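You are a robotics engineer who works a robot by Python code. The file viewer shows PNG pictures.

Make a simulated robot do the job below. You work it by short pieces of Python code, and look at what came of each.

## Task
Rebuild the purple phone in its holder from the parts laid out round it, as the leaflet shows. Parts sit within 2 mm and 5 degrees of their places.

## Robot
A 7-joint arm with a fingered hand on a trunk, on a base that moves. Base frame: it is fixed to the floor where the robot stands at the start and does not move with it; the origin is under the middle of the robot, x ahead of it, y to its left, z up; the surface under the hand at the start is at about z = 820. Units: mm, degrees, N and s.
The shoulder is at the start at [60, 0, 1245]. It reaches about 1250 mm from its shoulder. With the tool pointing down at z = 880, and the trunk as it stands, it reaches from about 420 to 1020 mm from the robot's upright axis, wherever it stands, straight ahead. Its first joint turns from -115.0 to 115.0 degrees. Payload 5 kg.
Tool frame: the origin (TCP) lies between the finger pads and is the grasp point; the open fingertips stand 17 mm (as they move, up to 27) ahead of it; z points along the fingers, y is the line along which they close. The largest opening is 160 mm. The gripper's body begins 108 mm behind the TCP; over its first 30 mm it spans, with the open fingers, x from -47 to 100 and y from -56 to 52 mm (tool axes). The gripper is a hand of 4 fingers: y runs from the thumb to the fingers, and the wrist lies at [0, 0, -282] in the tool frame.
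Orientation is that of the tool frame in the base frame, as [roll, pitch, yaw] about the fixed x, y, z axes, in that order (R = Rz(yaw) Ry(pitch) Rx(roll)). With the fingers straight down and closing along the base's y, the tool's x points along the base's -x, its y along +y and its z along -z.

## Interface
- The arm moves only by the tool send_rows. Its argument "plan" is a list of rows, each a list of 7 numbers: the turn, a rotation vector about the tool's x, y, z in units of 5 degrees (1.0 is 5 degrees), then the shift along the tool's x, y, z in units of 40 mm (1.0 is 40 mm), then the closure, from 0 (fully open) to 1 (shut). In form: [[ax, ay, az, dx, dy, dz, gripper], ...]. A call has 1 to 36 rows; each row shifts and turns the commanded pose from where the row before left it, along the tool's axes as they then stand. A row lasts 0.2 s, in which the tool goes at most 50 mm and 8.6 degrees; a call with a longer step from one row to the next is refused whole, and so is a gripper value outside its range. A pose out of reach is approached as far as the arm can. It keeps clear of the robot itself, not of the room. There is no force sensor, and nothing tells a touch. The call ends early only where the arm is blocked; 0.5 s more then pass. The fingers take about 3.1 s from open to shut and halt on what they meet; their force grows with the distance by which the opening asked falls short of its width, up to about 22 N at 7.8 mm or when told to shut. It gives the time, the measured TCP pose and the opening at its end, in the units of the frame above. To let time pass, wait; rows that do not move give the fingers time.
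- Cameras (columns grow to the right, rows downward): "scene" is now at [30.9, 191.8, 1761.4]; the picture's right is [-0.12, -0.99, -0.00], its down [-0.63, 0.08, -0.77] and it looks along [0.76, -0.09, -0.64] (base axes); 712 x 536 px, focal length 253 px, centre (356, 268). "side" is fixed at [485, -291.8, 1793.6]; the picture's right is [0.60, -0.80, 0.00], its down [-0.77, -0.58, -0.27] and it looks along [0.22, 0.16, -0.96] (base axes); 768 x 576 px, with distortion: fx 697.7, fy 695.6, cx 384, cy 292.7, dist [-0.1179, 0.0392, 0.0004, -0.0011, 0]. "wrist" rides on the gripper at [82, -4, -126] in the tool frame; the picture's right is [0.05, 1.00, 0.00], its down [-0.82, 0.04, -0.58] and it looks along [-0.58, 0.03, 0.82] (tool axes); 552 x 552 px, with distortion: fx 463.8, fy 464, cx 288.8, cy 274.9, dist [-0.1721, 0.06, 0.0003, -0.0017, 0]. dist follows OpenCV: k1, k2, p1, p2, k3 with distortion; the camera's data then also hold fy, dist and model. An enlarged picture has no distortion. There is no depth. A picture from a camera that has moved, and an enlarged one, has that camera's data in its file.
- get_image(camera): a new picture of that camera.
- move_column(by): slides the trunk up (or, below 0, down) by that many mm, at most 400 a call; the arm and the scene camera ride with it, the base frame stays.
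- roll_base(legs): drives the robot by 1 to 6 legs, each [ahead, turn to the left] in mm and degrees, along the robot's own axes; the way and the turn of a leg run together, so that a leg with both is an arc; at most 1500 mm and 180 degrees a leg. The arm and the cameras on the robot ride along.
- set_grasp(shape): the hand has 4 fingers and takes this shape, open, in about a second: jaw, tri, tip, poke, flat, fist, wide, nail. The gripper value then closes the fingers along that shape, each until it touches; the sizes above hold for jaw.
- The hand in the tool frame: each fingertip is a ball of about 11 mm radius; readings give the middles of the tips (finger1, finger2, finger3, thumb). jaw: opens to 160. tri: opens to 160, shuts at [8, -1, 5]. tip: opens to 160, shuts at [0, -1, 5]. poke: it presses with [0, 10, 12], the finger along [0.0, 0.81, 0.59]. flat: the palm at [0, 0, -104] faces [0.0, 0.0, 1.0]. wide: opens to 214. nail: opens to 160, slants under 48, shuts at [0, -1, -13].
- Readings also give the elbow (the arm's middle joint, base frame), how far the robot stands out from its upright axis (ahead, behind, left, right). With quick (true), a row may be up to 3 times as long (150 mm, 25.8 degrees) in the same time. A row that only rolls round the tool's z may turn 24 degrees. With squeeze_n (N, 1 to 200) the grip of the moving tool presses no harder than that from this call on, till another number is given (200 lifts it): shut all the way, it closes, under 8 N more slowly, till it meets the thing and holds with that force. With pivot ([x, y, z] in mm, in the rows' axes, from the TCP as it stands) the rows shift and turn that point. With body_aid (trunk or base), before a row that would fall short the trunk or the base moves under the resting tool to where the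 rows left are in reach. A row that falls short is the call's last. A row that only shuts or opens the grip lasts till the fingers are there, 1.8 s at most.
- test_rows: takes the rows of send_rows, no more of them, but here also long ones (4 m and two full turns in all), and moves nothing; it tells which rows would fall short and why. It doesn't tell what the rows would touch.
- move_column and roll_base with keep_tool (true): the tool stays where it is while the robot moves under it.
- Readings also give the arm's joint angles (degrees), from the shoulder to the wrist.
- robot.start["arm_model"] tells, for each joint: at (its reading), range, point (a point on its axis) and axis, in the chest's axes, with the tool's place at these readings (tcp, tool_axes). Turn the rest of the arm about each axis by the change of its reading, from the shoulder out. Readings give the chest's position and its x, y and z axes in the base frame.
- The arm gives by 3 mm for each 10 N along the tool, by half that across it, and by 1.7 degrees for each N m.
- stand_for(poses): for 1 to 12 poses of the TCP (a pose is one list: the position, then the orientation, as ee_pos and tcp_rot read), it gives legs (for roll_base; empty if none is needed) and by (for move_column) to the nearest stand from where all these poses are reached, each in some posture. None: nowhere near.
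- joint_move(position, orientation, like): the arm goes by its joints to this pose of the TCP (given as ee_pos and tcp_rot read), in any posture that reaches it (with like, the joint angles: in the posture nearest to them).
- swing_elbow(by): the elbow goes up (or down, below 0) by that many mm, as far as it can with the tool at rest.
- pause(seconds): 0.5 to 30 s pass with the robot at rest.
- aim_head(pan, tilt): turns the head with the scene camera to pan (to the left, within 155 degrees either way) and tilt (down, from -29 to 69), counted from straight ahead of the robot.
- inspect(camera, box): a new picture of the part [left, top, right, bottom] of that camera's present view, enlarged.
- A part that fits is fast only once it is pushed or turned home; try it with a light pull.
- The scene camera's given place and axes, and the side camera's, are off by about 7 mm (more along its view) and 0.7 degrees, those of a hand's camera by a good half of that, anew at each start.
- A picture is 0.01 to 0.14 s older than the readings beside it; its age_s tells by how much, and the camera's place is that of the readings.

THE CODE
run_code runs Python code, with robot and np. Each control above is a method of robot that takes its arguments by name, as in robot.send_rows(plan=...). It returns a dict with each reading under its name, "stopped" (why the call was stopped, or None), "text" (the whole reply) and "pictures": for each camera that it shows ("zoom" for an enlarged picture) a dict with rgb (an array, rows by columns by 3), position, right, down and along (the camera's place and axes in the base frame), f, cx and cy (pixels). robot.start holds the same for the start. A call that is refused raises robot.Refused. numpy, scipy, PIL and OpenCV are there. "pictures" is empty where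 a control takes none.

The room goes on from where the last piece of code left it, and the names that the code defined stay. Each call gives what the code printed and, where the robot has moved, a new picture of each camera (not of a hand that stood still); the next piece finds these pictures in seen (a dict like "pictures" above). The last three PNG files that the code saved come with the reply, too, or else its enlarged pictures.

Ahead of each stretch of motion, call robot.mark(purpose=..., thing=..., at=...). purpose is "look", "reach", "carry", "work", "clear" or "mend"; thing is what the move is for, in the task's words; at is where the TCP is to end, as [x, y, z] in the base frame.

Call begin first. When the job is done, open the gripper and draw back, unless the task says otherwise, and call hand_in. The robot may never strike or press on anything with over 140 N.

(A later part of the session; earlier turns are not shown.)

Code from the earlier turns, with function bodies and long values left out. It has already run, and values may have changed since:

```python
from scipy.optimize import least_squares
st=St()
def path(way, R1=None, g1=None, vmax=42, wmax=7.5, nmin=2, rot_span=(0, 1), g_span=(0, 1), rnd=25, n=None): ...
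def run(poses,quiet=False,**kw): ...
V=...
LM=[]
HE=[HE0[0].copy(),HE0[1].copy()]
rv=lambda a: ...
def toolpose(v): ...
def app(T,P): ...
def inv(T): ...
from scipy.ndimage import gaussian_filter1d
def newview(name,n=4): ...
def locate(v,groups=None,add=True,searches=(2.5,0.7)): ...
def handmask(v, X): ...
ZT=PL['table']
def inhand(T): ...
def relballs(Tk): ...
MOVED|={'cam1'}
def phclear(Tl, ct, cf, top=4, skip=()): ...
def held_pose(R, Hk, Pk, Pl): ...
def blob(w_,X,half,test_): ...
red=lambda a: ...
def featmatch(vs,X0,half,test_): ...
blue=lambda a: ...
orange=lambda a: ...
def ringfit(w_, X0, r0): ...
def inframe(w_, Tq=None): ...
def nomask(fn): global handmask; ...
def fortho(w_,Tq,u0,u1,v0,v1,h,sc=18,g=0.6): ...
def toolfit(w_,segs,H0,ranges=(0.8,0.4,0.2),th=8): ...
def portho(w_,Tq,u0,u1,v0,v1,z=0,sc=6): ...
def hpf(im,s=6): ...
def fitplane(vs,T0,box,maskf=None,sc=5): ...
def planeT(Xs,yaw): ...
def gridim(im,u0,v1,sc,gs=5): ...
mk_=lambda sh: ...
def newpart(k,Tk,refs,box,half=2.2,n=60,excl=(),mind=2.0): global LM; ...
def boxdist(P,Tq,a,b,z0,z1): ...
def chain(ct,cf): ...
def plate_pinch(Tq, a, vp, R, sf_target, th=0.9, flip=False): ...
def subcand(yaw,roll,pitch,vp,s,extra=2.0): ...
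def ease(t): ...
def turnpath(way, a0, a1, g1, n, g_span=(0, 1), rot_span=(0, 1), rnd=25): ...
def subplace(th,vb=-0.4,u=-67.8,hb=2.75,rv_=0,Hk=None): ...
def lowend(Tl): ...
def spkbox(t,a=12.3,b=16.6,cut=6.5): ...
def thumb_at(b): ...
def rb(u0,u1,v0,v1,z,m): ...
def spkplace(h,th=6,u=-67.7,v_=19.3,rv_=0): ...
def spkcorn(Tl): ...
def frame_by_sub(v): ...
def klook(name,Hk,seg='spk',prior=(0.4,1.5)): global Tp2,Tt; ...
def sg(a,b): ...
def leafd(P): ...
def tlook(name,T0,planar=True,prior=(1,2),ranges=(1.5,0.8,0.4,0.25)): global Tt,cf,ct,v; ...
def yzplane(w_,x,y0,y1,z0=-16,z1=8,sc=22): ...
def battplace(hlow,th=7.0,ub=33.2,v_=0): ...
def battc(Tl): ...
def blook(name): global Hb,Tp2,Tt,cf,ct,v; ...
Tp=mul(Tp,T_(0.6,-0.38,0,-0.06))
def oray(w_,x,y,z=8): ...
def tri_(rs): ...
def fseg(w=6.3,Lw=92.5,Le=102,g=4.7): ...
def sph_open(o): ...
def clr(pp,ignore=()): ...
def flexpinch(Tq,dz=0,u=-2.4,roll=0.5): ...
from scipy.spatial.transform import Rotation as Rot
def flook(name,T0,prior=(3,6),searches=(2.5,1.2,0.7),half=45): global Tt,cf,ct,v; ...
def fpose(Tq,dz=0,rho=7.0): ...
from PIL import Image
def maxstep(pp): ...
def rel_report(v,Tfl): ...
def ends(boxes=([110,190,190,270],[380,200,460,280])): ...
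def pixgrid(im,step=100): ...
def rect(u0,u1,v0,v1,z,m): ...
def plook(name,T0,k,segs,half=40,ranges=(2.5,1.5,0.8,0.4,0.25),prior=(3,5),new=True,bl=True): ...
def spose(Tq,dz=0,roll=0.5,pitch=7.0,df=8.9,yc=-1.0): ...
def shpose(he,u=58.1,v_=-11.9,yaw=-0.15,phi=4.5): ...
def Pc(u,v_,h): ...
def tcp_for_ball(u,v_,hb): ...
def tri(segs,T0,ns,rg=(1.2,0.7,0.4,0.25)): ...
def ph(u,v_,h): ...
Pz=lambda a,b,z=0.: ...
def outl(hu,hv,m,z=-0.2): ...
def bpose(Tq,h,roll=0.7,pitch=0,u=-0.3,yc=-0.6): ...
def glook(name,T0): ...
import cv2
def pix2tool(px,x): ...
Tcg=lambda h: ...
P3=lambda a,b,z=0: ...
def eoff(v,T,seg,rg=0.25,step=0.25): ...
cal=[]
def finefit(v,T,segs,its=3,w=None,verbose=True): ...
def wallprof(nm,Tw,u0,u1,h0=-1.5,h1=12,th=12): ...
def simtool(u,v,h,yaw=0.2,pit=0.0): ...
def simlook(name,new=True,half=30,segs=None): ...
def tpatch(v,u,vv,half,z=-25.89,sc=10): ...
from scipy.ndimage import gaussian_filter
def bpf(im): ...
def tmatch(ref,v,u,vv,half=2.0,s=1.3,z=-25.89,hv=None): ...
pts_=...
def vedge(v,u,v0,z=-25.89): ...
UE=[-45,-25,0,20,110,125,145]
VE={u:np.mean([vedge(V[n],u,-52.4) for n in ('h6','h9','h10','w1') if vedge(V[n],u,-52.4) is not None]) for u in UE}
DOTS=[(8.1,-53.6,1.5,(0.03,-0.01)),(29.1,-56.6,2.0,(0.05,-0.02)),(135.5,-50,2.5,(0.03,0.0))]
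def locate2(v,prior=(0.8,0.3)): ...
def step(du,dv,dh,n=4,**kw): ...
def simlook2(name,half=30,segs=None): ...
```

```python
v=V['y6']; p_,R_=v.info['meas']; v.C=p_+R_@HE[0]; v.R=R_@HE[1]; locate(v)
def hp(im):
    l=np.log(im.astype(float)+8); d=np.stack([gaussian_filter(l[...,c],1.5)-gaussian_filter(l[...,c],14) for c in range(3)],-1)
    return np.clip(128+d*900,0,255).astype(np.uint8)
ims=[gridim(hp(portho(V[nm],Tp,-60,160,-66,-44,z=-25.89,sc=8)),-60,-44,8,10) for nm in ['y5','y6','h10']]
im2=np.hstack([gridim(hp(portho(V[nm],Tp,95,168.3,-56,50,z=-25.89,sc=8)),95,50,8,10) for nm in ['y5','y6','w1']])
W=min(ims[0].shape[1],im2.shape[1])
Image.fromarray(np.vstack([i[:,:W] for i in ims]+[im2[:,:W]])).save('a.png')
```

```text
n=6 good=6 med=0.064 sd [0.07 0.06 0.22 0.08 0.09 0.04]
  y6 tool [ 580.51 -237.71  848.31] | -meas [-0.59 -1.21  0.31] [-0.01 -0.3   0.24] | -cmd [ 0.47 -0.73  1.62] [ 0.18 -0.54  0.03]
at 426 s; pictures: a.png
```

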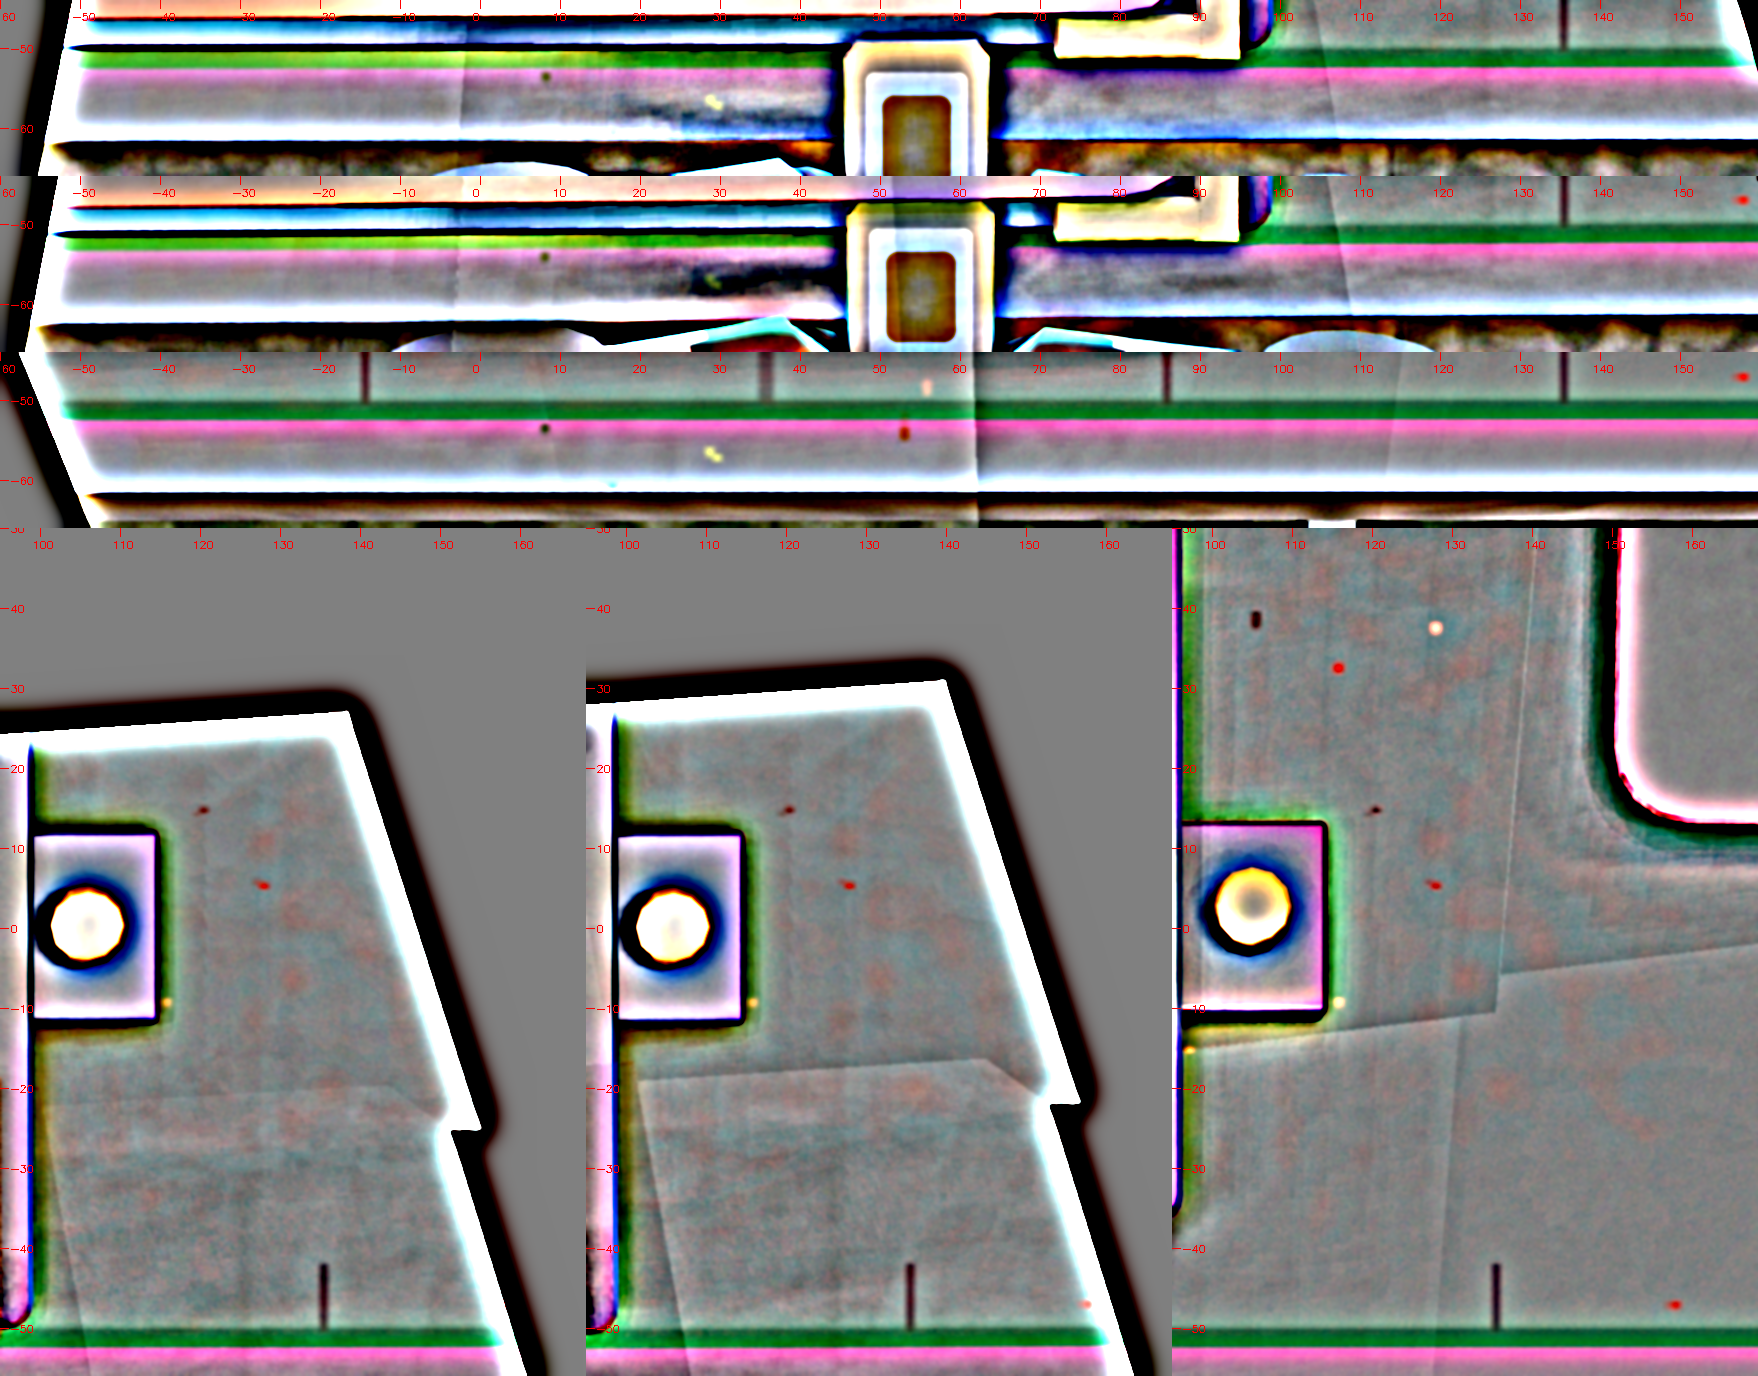

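```python
from scipy.optimize import minimize
def dotpos(v,u,vv,col,sig,half=2.2,z=-25.89):
    im,ok=tpatch(v,u,vv,half,z)
    if not ok: return None
    l=np.log(im+8); n=l.shape[0]; yy,xx=(np.mgrid[:n,:n]-(n-1)/2)/10
    a=l@col
    B=np.stack([np.ones_like(xx),xx,yy,xx*xx,xx*yy,yy*yy,yy**3,yy**4,yy**5],-1).reshape(-1,9)
    def cost(p,ret=False):
        g=sum(np.exp(-0.5*((xx-p[0]-o[0])**2+(yy-p[1]-o[1])**2)/0.33**2) for o in sig).ravel()
        w=np.exp(-0.5*((xx-p[0])**2+(yy-p[1])**2)/1.3**2).ravel()
        A=np.c_[B,g]*w[:,None]; y=a.ravel()*w
        c=np.linalg.lstsq(A,y,rcond=None)[0]; r1=((A@c-y)**2).sum(); c0=np.linalg.lstsq(A[:,:-1],y,rcond=None)[0]; r0=((A[:,:-1]@c0-y)**2).sum()
        return (r1/r0,c[-1]) if ret else (r1/r0 if c[-1]>0 else 1)
    best=min(((cost((i,j)),i,j) for i in np.arange(-0.8,0.81,0.2) for j in np.arange(-0.8,0.81,0.2)))
    so=minimize(cost,best[1:],method='Nelder-Mead',options=dict(xatol=2e-3,fatol=1e-5,initial_simplex=np.array(best[1:])+np.array([[0,0],[.1,0],[0,.1]])))
    return np.array([u,vv])+so.x,cost(so.x,True)
DT=[((8.13,-53.5),np.array([-.5,0,-.8]),[(0,0)]),((29.15,-56.7),np.array([.6,.8,-.2]),[(-.45,.3),(.45,-.3)]),((157.8,-47.1),np.array([1,-.5,-.5]),[(-.2,0),(.2,0)]),
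    ((115.8,-9.2),np.array([1,.1,0]),[(0,0)]),((120.4,14.8),np.array([0,-.7,-.7]),[(-.2,0),(.2,0)]),((127.9,5.3),np.array([1,-.5,-.5]),[(-.2,0.05),(.2,-.05)])]
tab={}
for nm in ['h6','h9','h10','w0','w1','w8','n10','d7','t10','t12','g15','g16','c9','s5','y5','y6']:
    out=[]
    for k,(p,col,sig) in enumerate(DT):
        m=dotpos(V[nm],p[0],p[1],col,sig)
        if m is not None and m[1][0]<0.6: tab[nm,k]=m[0]; out.append('%5.2f %5.2f %2d'%(m[0][0]-p[0],m[0][1]-p[1],100*m[1][0]))
        else: out.append('      -       ')
    print('%4s'%nm,' | '.join(out))
```

```text
h6  0.01 -0.04 16 |  0.04 -0.17 18 |       -        |  0.11 -0.02 34 |       -        |       -       
  h9  0.02 -0.05 17 |  0.05 -0.19 20 |  0.21 -0.01  9 |  0.14 -0.03 55 |       -        |       -       
 h10  0.01 -0.04 16 |  0.04 -0.18 18 |  0.13 -0.02  9 |  0.08 -0.04 39 |       -        |  0.07 -0.05  9
Traceback (most recent call last):
  File "code381", line 23, in <module>
    m=dotpos(V[nm],p[0],p[1],col,sig)
  File "code381", line 3, in dotpos
    im,ok=tpatch(v,u,vv,half,z)
          ~~~~~~^^^^^^^^^^^^^^^
  File "code377", line 4, in tpatch
    im,ok=v.sample(X); return im.astype(np.float32),ok.all() and not handmask(v,X.reshape(-1,3)[::37]).any()
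                                                                     ~~~~~~~~^^^^^^^^^^^^^^^^^^^^^^^^^
  File "code59", line 18, in handmask
    tp=np.array(v.info['tips'],float)
                ~~~~~~^^^^^^^^
KeyError: 'tips'
at 426 s; pictures: none, as the robot has not moved
```

```python
for nm in ['w1','w8','n10','d7','t10','t12','g15','g16','c9','s5','y5','y6']:
    out=[]
    for k,(p,col,sig) in enumerate(DT):
        m=dotpos(V[nm],p[0],p[1],col,sig)
        if m is not None and m[1][0]<0.6: tab[nm,k]=m[0]; out.append('%5.2f %5.2f %2d'%(m[0][0]-p[0],m[0][1]-p[1],100*m[1][0]))
        else: out.append('      -       ')
    print('%4s'%nm,' | '.join(out))
```

```text
w1  0.06 -0.06 15 |  0.09 -0.19 18 |  0.13 -0.04 11 |  0.09 -0.03 50 |  0.09 -0.07 15 |  0.08 -0.03 11
  w8  0.01 -0.08 17 |  0.08 -0.22 17 |       -        |       -        |       -        |  0.09  0.02 13
 n10 -0.00  0.03 17 |       -        |  0.07  0.01 21 |       -        |       -        |       -       
  d7       -        |       -        |       -        |  0.07  0.04 21 |  0.12 -0.04 15 |  0.11 -0.01  9
 t10       -        |  0.08 -0.26 19 |       -        |       -        |       -        |       -       
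 t12       -        |  0.05 -0.18 20 |       -        |       -        |       -        |       -       
 g15       -        |       -        |       -        |       -        |  0.01 -0.07 14 |       -       
 g16       -        |       -        |       -        |       -        |       -        |       -       
  c9       -        |       -        |       -        |       -        | -0.08  0.11 14 |       -       
  s5  0.10 -0.02 18 |  0.16 -0.17 17 |       -        |       -        |       -        |       -       
  y5  0.12 -0.07 17 |  0.10 -0.19 31 |       -        |       -        |  0.07 -0.08 14 |  0.09 -0.07 10
  y6 -0.01 -0.62 24 |  0.03 -0.62 50 |  0.12  0.07 10 |       -        |  0.02 -0.06 16 |  0.05 -0.05 10
at 426 s; pictures: none, as the robot has not moved
```

```python
DREF={k:np.mean([tab[n,k] for n in ('h6','h9','h10','w1','w8','d7') if (n,k) in tab],0) for k in range(6)}
def fedge(v,u,v0=-61.45,z=-25.89):
    uu,v2=np.meshgrid(u+np.arange(-30,31)/10,v0+np.arange(-30,31)/20)
    X=app(Tp,np.stack([uu,v2,np.full_like(uu,z)],-1).reshape(-1,3)).reshape(uu.shape+(3,))
    im,ok=v.sample(X)
    if not ok.all(): return None
    c=im.astype(float).mean(1)[:,2]; g=gaussian_filter1d(c,2,order=1); g[:5]=0; g[-5:]=0; i=g.argmax()
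    return v0+(i-30+0.5*(g[i-1]-g[i+1])/(g[i-1]-2*g[i]+g[i+1]))/20
def locate3(v,verbose=True):
    for it in range(2):
        Xs=[];Ns=[];sg=[]
        for k,(p,col,sig) in enumerate(DT):
            m=dotpos(v,DREF[k][0],DREF[k][1],col,sig)
            if m is not None and m[1][0]<0.6:
                Xs.append(app(Tp,np.r_[DREF[k],-25.89])); Ns.append(v.nrm(app(Tp,np.r_[m[0],-25.89]))); sg.append(0.03 if m[1][0]<0.28 else 0.07)
        n0=len(Xs)
        for u,vv,hh,o in [(135.5,-50,2.5,(0.03,0.0)),(135.5,-42,2.5,(0.04,-0.01))]:
            m=tmatch(V['h10'],v,u,vv,hh)
            if m is not None and m[1]>0.8:
                Xs.append(app(Tp,np.array([u+o[0],vv+o[1],-25.89]))); Ns.append(v.nrm(app(Tp,np.array([u+m[0][0],vv+m[0][1],-25.89])))); sg.append(0.03)
        for L in LM:
            if v.name in L['obs'] and L['grp'] not in MOVED and L['X'][2]>ZT+3: Xs.append(L['X']);Ns.append(L['obs'][v.name]); sg.append(0.15)
        Xs=np.array(Xs);Ns=np.array(Ns);sg=np.array(sg)[:,None]; c=toolpose(v)[0]; Rm=v.info['meas'][1]@HE[1]
        def cam(x): R=rv(x[3:]); return c+x[:3]+R@(v.C-c),R@v.R
        def f(x):
            C,R=cam(x); q=(Xs-C)@R; e=((q[:,:2]/q[:,2:]-Ns)*q[:,2:]/sg).ravel()
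            return np.r_[e,Rot.from_matrix(R@Rm.T).as_rotvec(degrees=True)/0.25]
        so=least_squares(f,np.zeros(6),loss='soft_l1',f_scale=1.5); v.C,v.R=cam(so.x)
    pt,Rt=toolpose(v)
    if verbose:
        print('  dots',n0,'res',so.fun.round(1),'sd',np.sqrt(np.diag(np.linalg.inv(so.jac.T@so.jac))).round(2))
        s='  %s tool %s'%(v.name,np.round(pt,2))
        for w in ('meas','cmd'): s+=' | -%s %s %s'%(w,np.round(pt-v.info[w][0],2),np.round(Rot.from_matrix(Rt@v.info[w][1].T).as_rotvec(degrees=True),2))
        print(s); print('  front edge',[None if fedge(v,u) is None else round(fedge(v,u),2) for u in (-45,-20,5,100,125,150)])
for nm in ('y5','y6'):
    locate3(V[nm]); simlook(nm,new=False)
```

```text
dots 4 res [-0.3 -0.3 -0.3 -0.2  0.4  0.9 -0.5 -0.4  0.3  0.4  0.5 -1.5 -1.1  1.1  0.2  2.4 -0.9  1.9 -0.3  0.2  0.1] sd [0.06 0.07 0.09 0.09 0.08 0.02]
  y5 tool [ 577.65 -236.99  846.36] | -meas [-0.45  0.11 -0.24] [-0.08  0.05  0.03] | -cmd [ 0.09 -0.38  0.92] [ 0.11 -0.19 -0.18]
  front edge [np.float64(-61.6), np.float64(-61.57), np.float64(-61.54), np.float64(-61.43), np.float64(-61.41), np.float64(-61.39)]
  fine n 679 rms 0.004488516700274149 tool in part [ 1.02 -8.48 -3.11] rpy [179.98 -11.96  90.79]
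  tray in phone [ 53.99 -53.47   3.3 ] rpy [ 0.1  -0.26 -0.08] tip [ 54.01 -41.47   3.32]
  dots 4 res [-0.3 -0.3  0.6  0.   0.3  0.5 -0.4 -0.9  0.5  0.3 -0.2 -0.3 -0.9  0.8  0.6  2.2 -0.9  1.4 -0.5 -0.2  0.2] sd [0.07 0.07 0.08 0.08 0.09 0.02]
  y6 tool [ 580.91 -237.62  848.17] | -meas [-0.19 -1.12  0.17] [-0.13 -0.05  0.05] | -cmd [ 0.87 -0.64  1.48] [ 0.06 -0.29 -0.17]
  front edge [np.float64(-61.59), np.float64(-61.56), np.float64(-61.54), np.float64(-61.43), np.float64(-61.42), np.float64(-61.39)]
  fine n 679 rms 0.004339713749645029 tool in part [ 1.01 -8.48 -3.11] rpy [-179.98  -11.96   90.77]
  tray in phone [ 54.39 -50.18   5.12] rpy [ 0.2  -0.33 -0.06] tip [ 54.4  -38.18   5.16]
at 426 s; pictures: a.png
```

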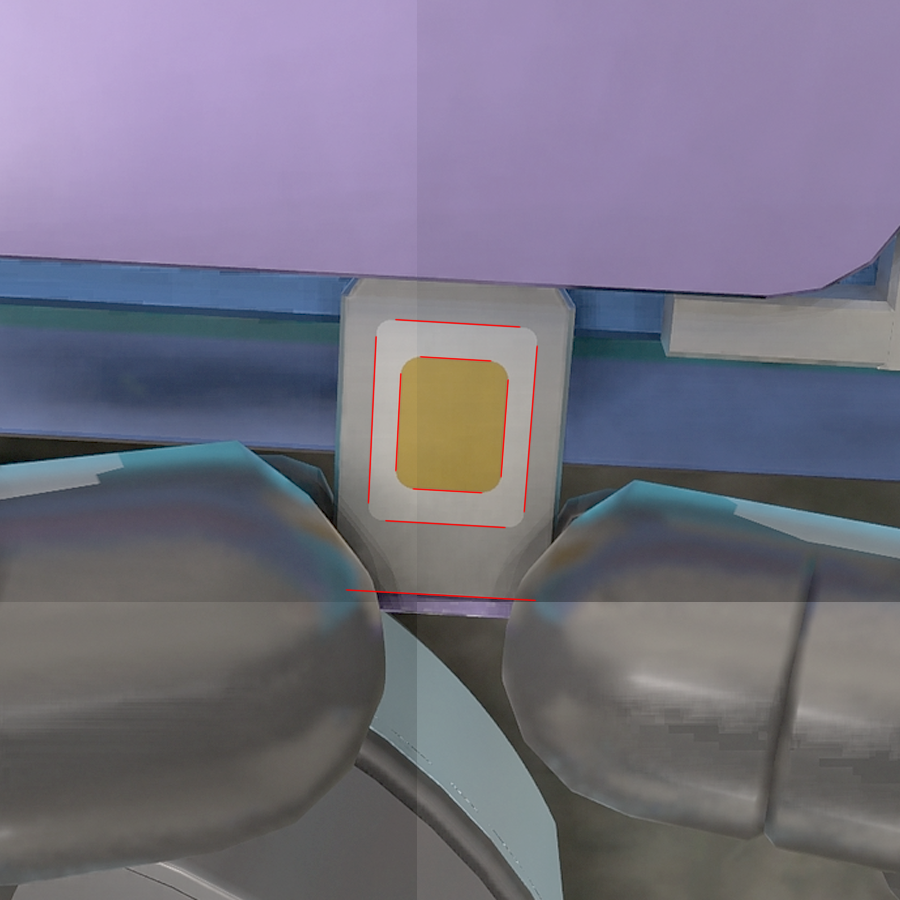

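```python
def cedge(v,u,v0=-37.7,z=10.25):
    uu,v2=np.meshgrid(u+np.arange(-30,31)/10,v0+np.arange(-60,61)/25)
    X=app(Tp,np.stack([uu,v2,np.full_like(uu,z)],-1).reshape(-1,3)).reshape(uu.shape+(3,))
    im,ok=v.sample(X)
    if not ok.all(): return None
    c=im.astype(float).mean(1); g=np.linalg.norm(gaussian_filter1d(c,1.5,axis=0,order=1),axis=1)*25/1.73
    cc=app(inv(Tp),v.C)
    return 'tan %.3f'%((cc[1]+37.7)/(cc[2]-z)),[(round(v0+(i-60)/25,2),int(g[i])) for i in range(1,120) if g[i]>40 and g[i]>=g[i-1] and g[i]>=g[i+1]]
for nm in ('g15','g16','y4','y5','y6'):
    for u in (0,30):
        print(nm,u,cedge(V[nm],u))
def uedge(v,vv,u0=82,z=10.25):
    v2,uu=np.meshgrid(vv+np.arange(-30,31)/10,u0+np.arange(-60,61)/25)
    X=app(Tp,np.stack([uu,v2,np.full_like(uu,z)],-1).reshape(-1,3)).reshape(uu.shape+(3,))
    im,ok=v.sample(X)
    if not ok.all(): return None
    c=im.astype(float).mean(1); g=np.linalg.norm(gaussian_filter1d(c,1.5,axis=0,order=1),axis=1)*25/1.73
    cc=app(inv(Tp),v.C)
    return 'tan %.3f'%((82-cc[0])/(cc[2]-z)),[(round(u0+(i-60)/25,2),int(g[i])) for i in range(1,120) if g[i]>40 and g[i]>=g[i-1] and g[i]>=g[i+1]]
for nm in ('g15','g16','y5','y6'):
    print(nm,uedge(V[nm],10))
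```

```text
g15 0 ('tan 0.570', [(-40.02, 116), (-39.78, 55), (-38.46, 42), (-38.26, 255), (-38.06, 505), (-37.82, 71)])
g15 30 ('tan 0.570', [(-40.02, 156), (-38.14, 126), (-37.94, 399), (-37.7, 44)])
g16 0 ('tan 0.590', [(-39.58, 273), (-39.26, 47), (-37.62, 258), (-37.42, 526), (-37.22, 82)])
g16 30 ('tan 0.590', [(-39.58, 292), (-37.54, 141), (-37.34, 390), (-37.1, 61)])
y4 0 ('tan 1.459', [(-38.06, 363), (-37.74, 50)])
y4 30 ('tan 1.459', [(-39.06, 44), (-38.74, 465), (-38.38, 63)])
y5 0 ('tan 0.241', [(-40.02, 80), (-37.66, 560), (-37.46, 966), (-37.26, 70)])
y5 30 ('tan 0.241', [(-40.06, 51), (-37.5, 140), (-37.3, 512)])
y6 0 ('tan 0.261', [(-40.02, 532), (-37.74, 558), (-37.5, 766), (-37.3, 47)])
y6 30 ('tan 0.261', [(-39.98, 275), (-37.58, 124), (-37.38, 430)])
g15 ('tan 0.533', [(82.48, 201)])
g16 ('tan 0.544', [(81.92, 223)])
y5 ('tan 0.247', [(81.88, 335), (82.16, 192)])
y6 ('tan 0.241', [(81.84, 363), (82.12, 181)])
at 426 s; pictures: none, as the robot has not moved
```

```python
def simlook3(name,half=30,segs=None):
    v=newview(name); locate(v); locate3(v); return simlook(name,new=False,half=half,segs=segs)
r=step(-0.25,-0.1,-0.7,n=3)
T7=simlook3('y7')
```

```text
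t 426.7 stop None pos [ 581.2 -237.5  846.7] d [ 1.24 -0.77  0.71] drot [ 0.19 -0.24 -0.21] open 6.4 
 tips [[30.4, 112.3, -4.1], [0.7, 14.1, -10.6], [-29.7, 108.8, -2.9], [0.3, -16.6, -12.8]] J [31.8, 45.4, 5.7, 123.5, 69.9, 0.7, -4.8]
  n=6 good=6 med=0.051 sd [0.07 0.06 0.21 0.08 0.09 0.04]
  y7 tool [ 580.17 -238.03  847.23] | -meas [-1.03 -0.53  0.53] [-0.04 -0.28  0.23] | -cmd [ 0.21 -1.3   1.23] [ 0.15 -0.52  0.02]
  dots 4 res [-0.  -0.5 -0.3  0.3  0.6  0.7 -0.7 -0.7  0.1  0.5  0.5 -0.9 -0.9  0.9  0.5  2.4 -0.8  1.1 -0.5 -0.   0.1] sd [0.06 0.07 0.08 0.09 0.09 0.02]
  y7 tool [ 580.6  -237.92  847.17] | -meas [-0.6  -0.42  0.47] [-0.13 -0.01  0.02] | -cmd [ 0.64 -1.2   1.18] [ 0.06 -0.24 -0.2 ]
  front edge [np.float64(-61.58), np.float64(-61.56), np.float64(-61.54), np.float64(-61.43), np.float64(-61.42), np.float64(-61.39)]
  fine n 679 rms 0.0046621269853421386 tool in part [ 1.01 -8.48 -3.11] rpy [179.98 -11.96  90.77]
  tray in phone [ 54.72 -50.47   4.12] rpy [ 0.16 -0.3  -0.08] tip [ 54.74 -38.47   4.15]
at 427 s; pictures: scene, wrist, side, a.png
```

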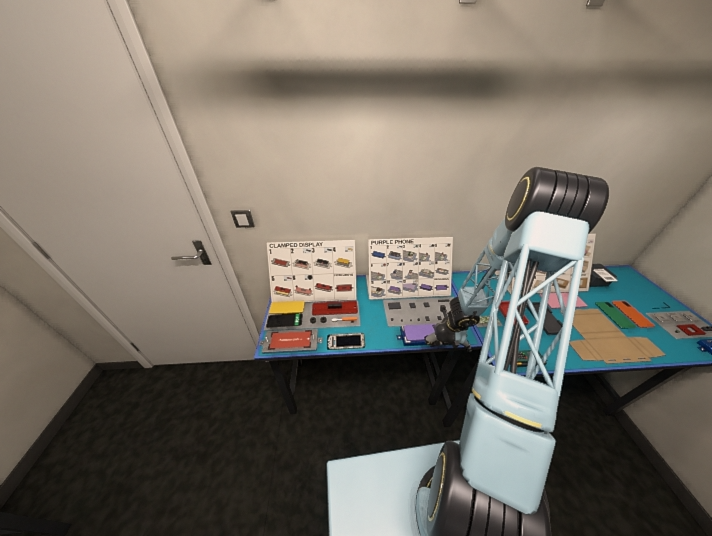

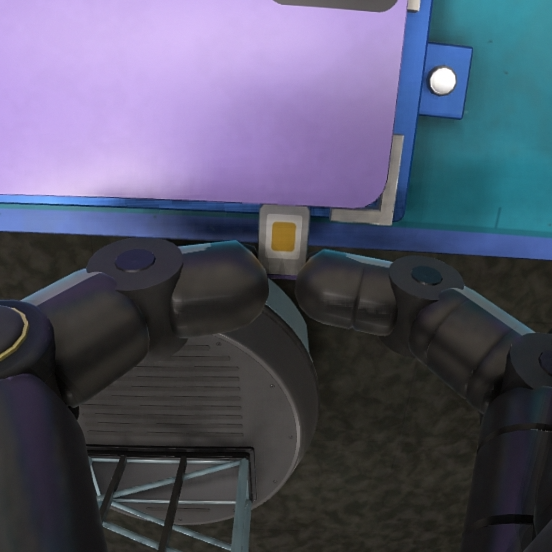

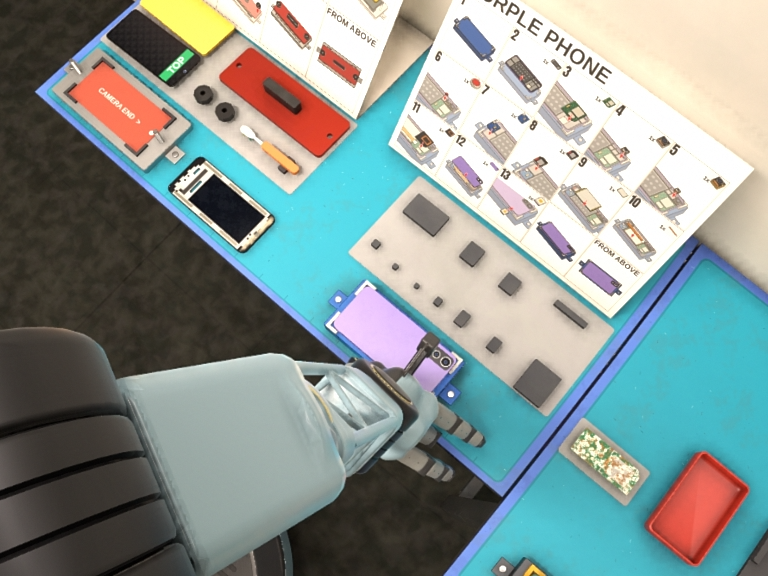

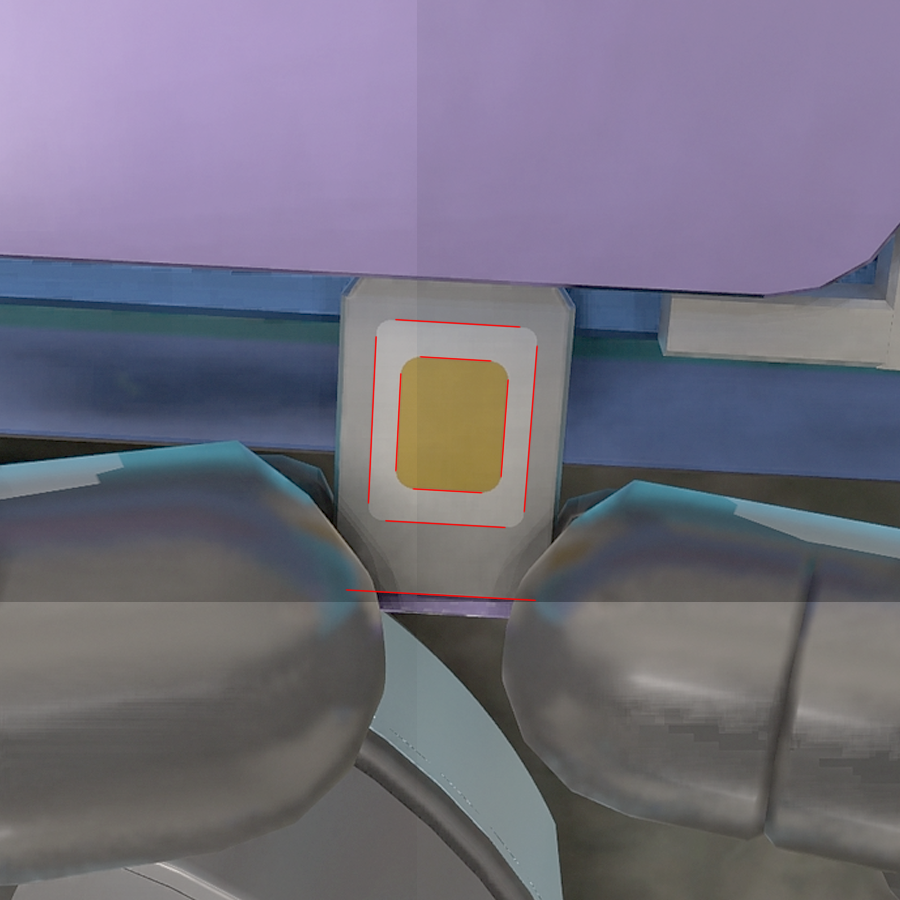

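```python
r=step(-0.4,2.4,0.05,n=4)
T8=simlook3('y8')
```

```text
t 427.7 stop None pos [ 582.1 -237.2  846.3] d [-0.28 -0.71  0.26] drot [ 0.19 -0.24 -0.21] open 6.4 
 tips [[30.4, 112.3, -4.1], [0.7, 14.1, -10.6], [-29.7, 108.8, -2.9], [0.3, -16.6, -12.8]] J [31.3, 45.4, 5.5, 123.3, 70.0, 0.8, -4.6]
  n=6 good=6 med=0.050 sd [0.07 0.06 0.22 0.08 0.09 0.04]
  y8 tool [ 581.95 -236.71  846.67] | -meas [-0.15  0.49  0.37] [-0.08 -0.36  0.31] | -cmd [-0.43 -0.22  0.63] [ 0.11 -0.6   0.1 ]
  dots 4 res [-0.1 -0.6 -0.5  0.6  0.4  0.6 -0.5 -0.1  0.   0.6  0.8 -2.4 -1.1  1.   0.4  2.4 -1.1  1.1 -0.4  0.1  0.2] sd [0.07 0.07 0.09 0.09 0.09 0.03]
  y8 tool [ 582.51 -236.52  846.96] | -meas [0.41 0.68 0.66] [-0.1   0.03  0.04] | -cmd [ 0.13 -0.03  0.91] [ 0.09 -0.21 -0.18]
  front edge [np.float64(-61.61), np.float64(-61.58), np.float64(-60.21), np.float64(-61.43), np.float64(-61.41), np.float64(-61.39)]
  fine n 679 rms 0.004857253376858448 tool in part [ 1.01 -8.51 -3.07] rpy [179.98 -11.29  90.77]
  tray in phone [ 53.19 -48.66   3.96] rpy [ 0.79 -0.26 -0.06] tip [ 53.21 -36.67   4.12]
at 428 s; pictures: scene, wrist, side, a.png
```

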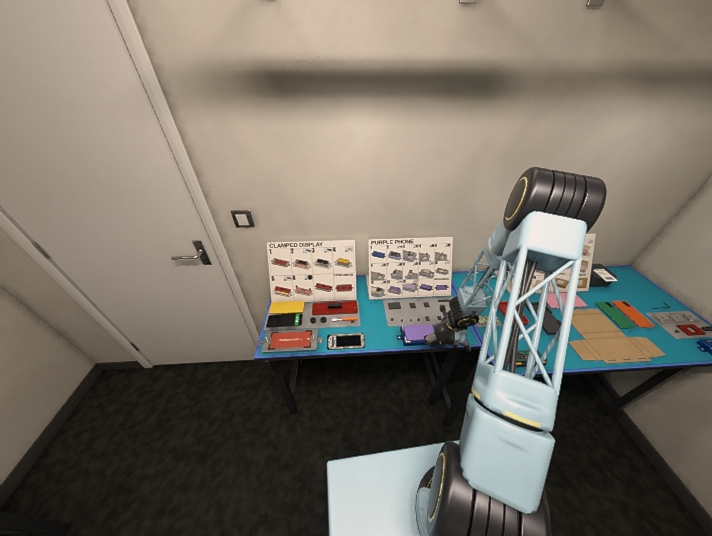

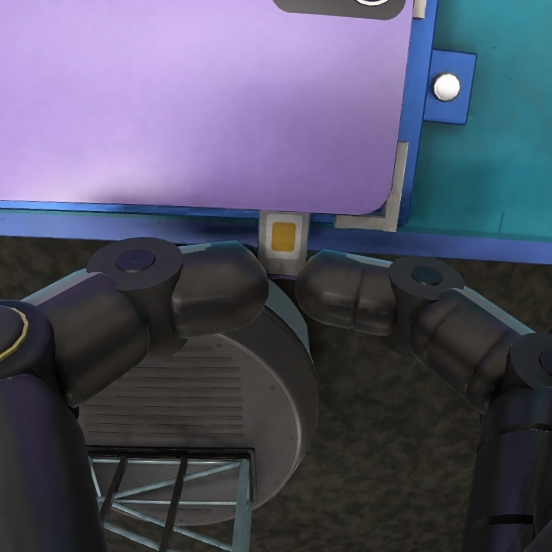

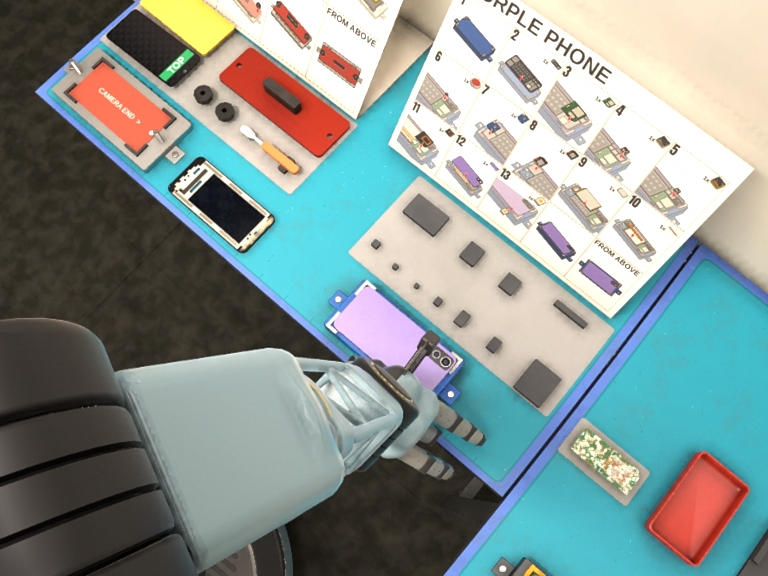

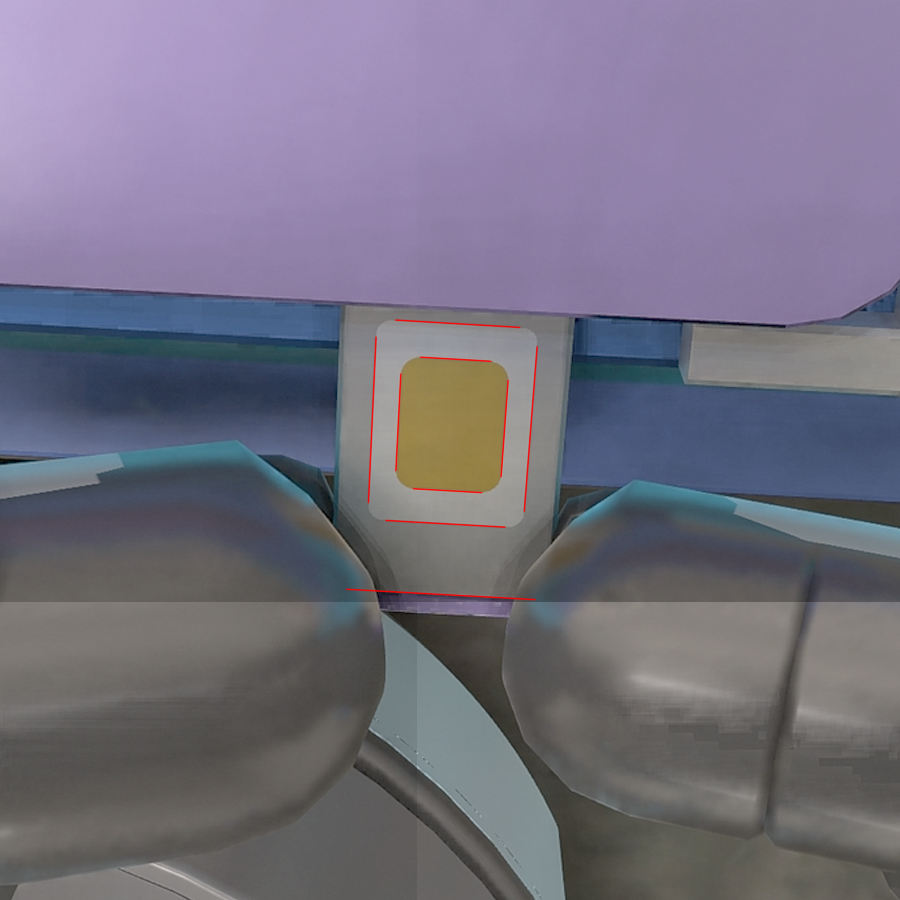

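```python
ce=cedge(V['y8'],30); print(ce,uedge(V['y8'],10))
e=max(ce[1],key=lambda a:a[1])[0]
if abs(e+37.35)<0.25:
    pp=path([st.p+Tp[1]@np.array([0.35,1.0,0.3]),st.p+Tp[1]@np.array([0.35,4.2,0.3])],n=6,rnd=1)
    r=run(pp)
    seg9=[cal[0],cal[1],cal[3],cal[4],cal[8]]
    def cut(s,vmax):
        a,b=s[0].copy(),s[1].copy()
        if min(a[1],b[1])>vmax-1: return None
        if a[1]>vmax: a=b+(a-b)*(vmax-b[1])/(a[1]-b[1])
        if b[1]>vmax: b=a+(b-a)*(vmax-a[1])/(b[1]-a[1])
        return (a,b)
    vis=lambda vmax:[c for c in (cut(s,vmax) for s in cal[:9]) if c is not None]
    T9=simlook3('y9',segs=vis(4.0))
    print(cedge(V['y9'],30),uedge(V['y9'],10))
```

```text
('tan 0.278', [(-39.78, 245), (-37.5, 134), (-37.3, 431)]) ('tan 0.253', [(81.84, 354), (82.12, 172)])
t 429.0 stop None pos [ 585.8 -237.7  846.4] d [-0.75 -0.57  0.06] drot [ 0.19 -0.24 -0.21] open 6.4 
 tips [[30.4, 112.3, -4.1], [0.7, 14.1, -10.6], [-29.7, 108.8, -2.9], [0.3, -16.6, -12.8]] J [29.7, 45.4, 3.8, 122.8, 70.1, 2.0, -4.0]
  n=8 good=4 med=0.099 sd [0.06 0.06 0.22 0.08 0.07 0.04]
  y9 tool [ 586.37 -236.74  847.09] | -meas [0.57 0.96 0.69] [-0.15 -0.    0.09] | -cmd [-0.18  0.38  0.74] [ 0.04 -0.24 -0.13]
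  dots 3 res [-0.5 -0.3  0.2  0.8 -0.3 -0.7 -0.1  0.2  0.4 -0.4 -0.3  0.9 -0.4  0.2  0.1] sd [0.09 0.07 0.12 0.1  0.1  0.04]
  y9 tool [ 586.51 -236.66  847.33] | -meas [0.71 1.04 0.93] [-0.11  0.04  0.01] | -cmd [-0.03  0.46  0.98] [ 0.08 -0.2  -0.2 ]
  front edge [np.float64(-61.51), np.float64(-61.49), np.float64(-60.83), np.float64(-61.5), np.float64(-61.4), np.float64(-61.39)]
  fine n 460 rms 0.004758651732100471 tool in part [ 0.99 -8.48 -3.13] rpy [179.84 -12.14  90.77]
  tray in phone [ 53.09 -44.65   4.27] rpy [-0.07 -0.15 -0.06] tip [ 53.11 -32.65   4.25]
('tan 0.309', [(-39.9, 49), (-39.42, 231), (-38.58, 42), (-37.42, 120), (-37.18, 365)]) ('tan 0.253', [(81.12, 358), (81.4, 153)])
at 429 s; pictures: scene, wrist, side, a.png
```

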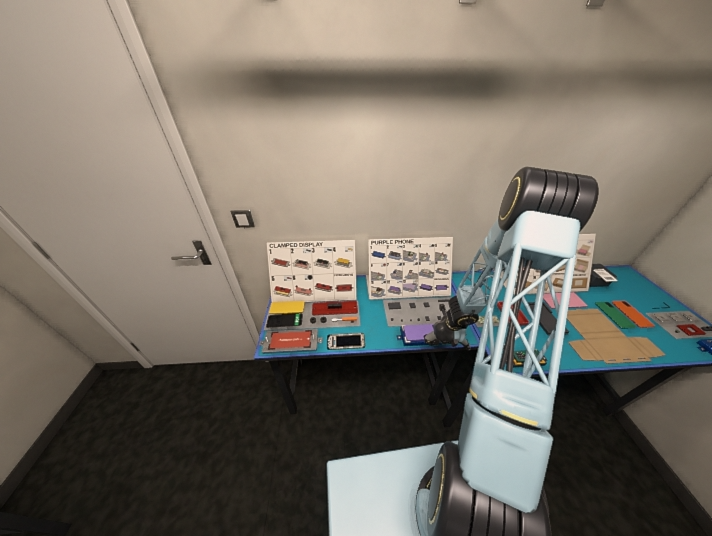

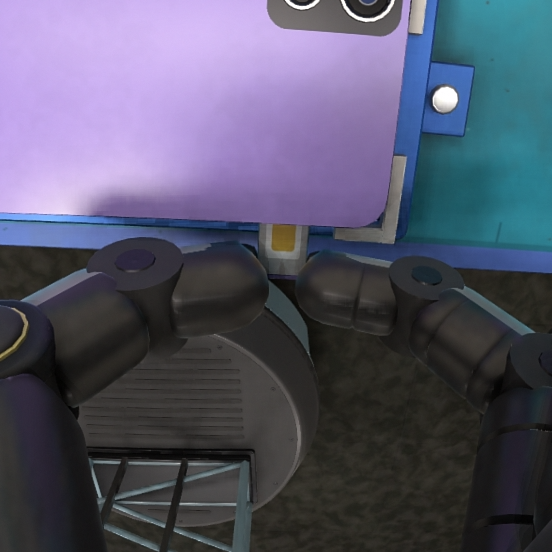

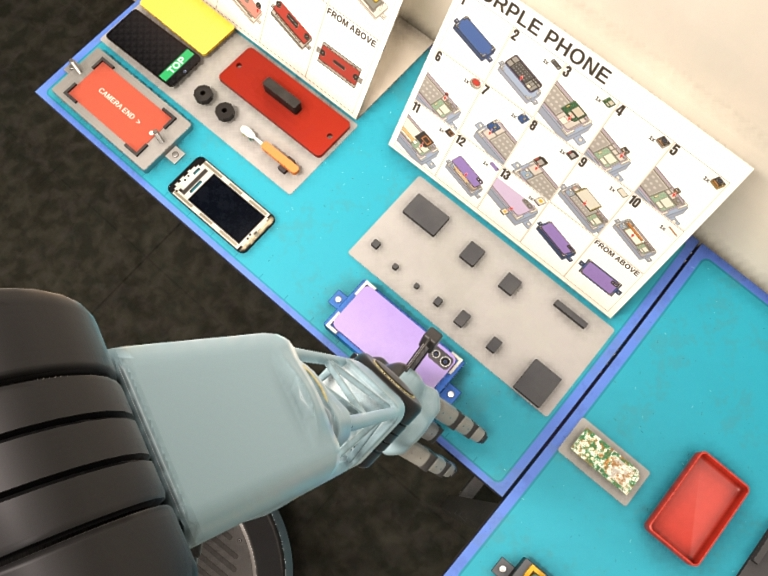

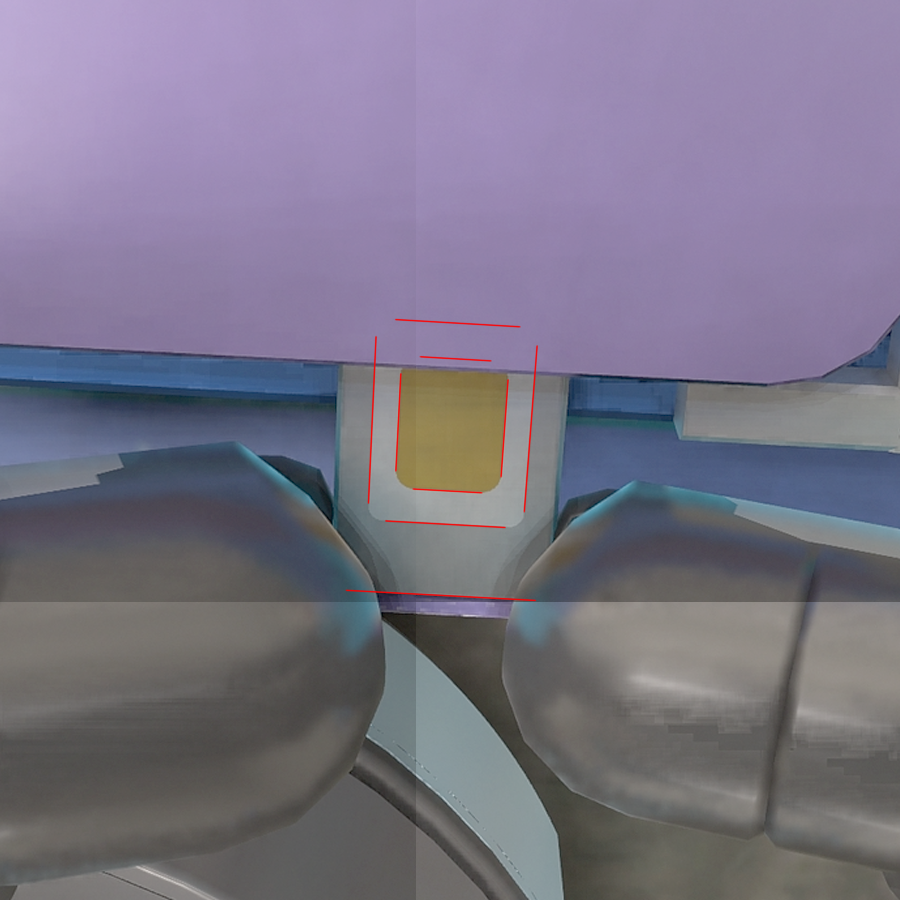

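```python
r=step(0.6,6.1,0.0,n=6)
T10=simlook3('y10',segs=vis(-2.0))
print(cedge(V['y10'],0),uedge(V['y10'],10))
```

```text
t 430.5 stop None pos [ 592.9 -238.3  847.8] d [ 0.31 -0.16  1.46] drot [ 0.19 -0.24 -0.21] open 6.4 
 tips [[30.4, 112.3, -4.1], [0.7, 14.1, -10.6], [-29.7, 108.8, -2.9], [0.3, -16.6, -12.8]] J [27.5, 45.5, 1.3, 122.0, 69.9, 3.7, -2.9]
  n=5 good=5 med=0.028 sd [0.11 0.09 0.28 0.17 0.11 0.05]
  y10 tool [ 591.75 -238.77  847.4 ] | -meas [-1.15 -0.47 -0.4 ] [-0.26  0.01  0.04] | -cmd [-0.84 -0.63  1.05] [-0.07 -0.22 -0.17]
  dots 3 res [ 0.1  0.2  0.6  0.4 -0.7 -0.3 -0.3  1.1  0.5 -2.  -0.6  0.2 -0.4  0.6 -0.1] sd [0.16 0.08 0.28 0.15 0.16 0.07]
  y10 tool [ 591.9  -238.78  847.77] | -meas [-1.   -0.48 -0.03] [-0.1   0.15 -0.02] | -cmd [-0.69 -0.64  1.43] [ 0.09 -0.09 -0.23]
  front edge [np.float64(-61.43), np.float64(-61.42), np.float64(-61.2), np.float64(-61.53), np.float64(-61.39), np.float64(-61.39)]
  fine n 184 rms 0.005995362250890755 tool in part [ 1.03 -8.45 -3.2 ] rpy [-179.82  -12.93   90.4 ]
  tray in phone [ 54.73 -39.12   4.64] rpy [-0.98 -0.49  0.21] tip [ 54.69 -27.12   4.43]
('tan 0.354', [(-39.38, 446), (-38.94, 490), (-37.74, 71), (-37.54, 590), (-37.34, 481), (-37.14, 41)]) ('tan 0.238', [(81.8, 309), (82.08, 126)])
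at 431 s; pictures: scene, wrist, side, a.png
```

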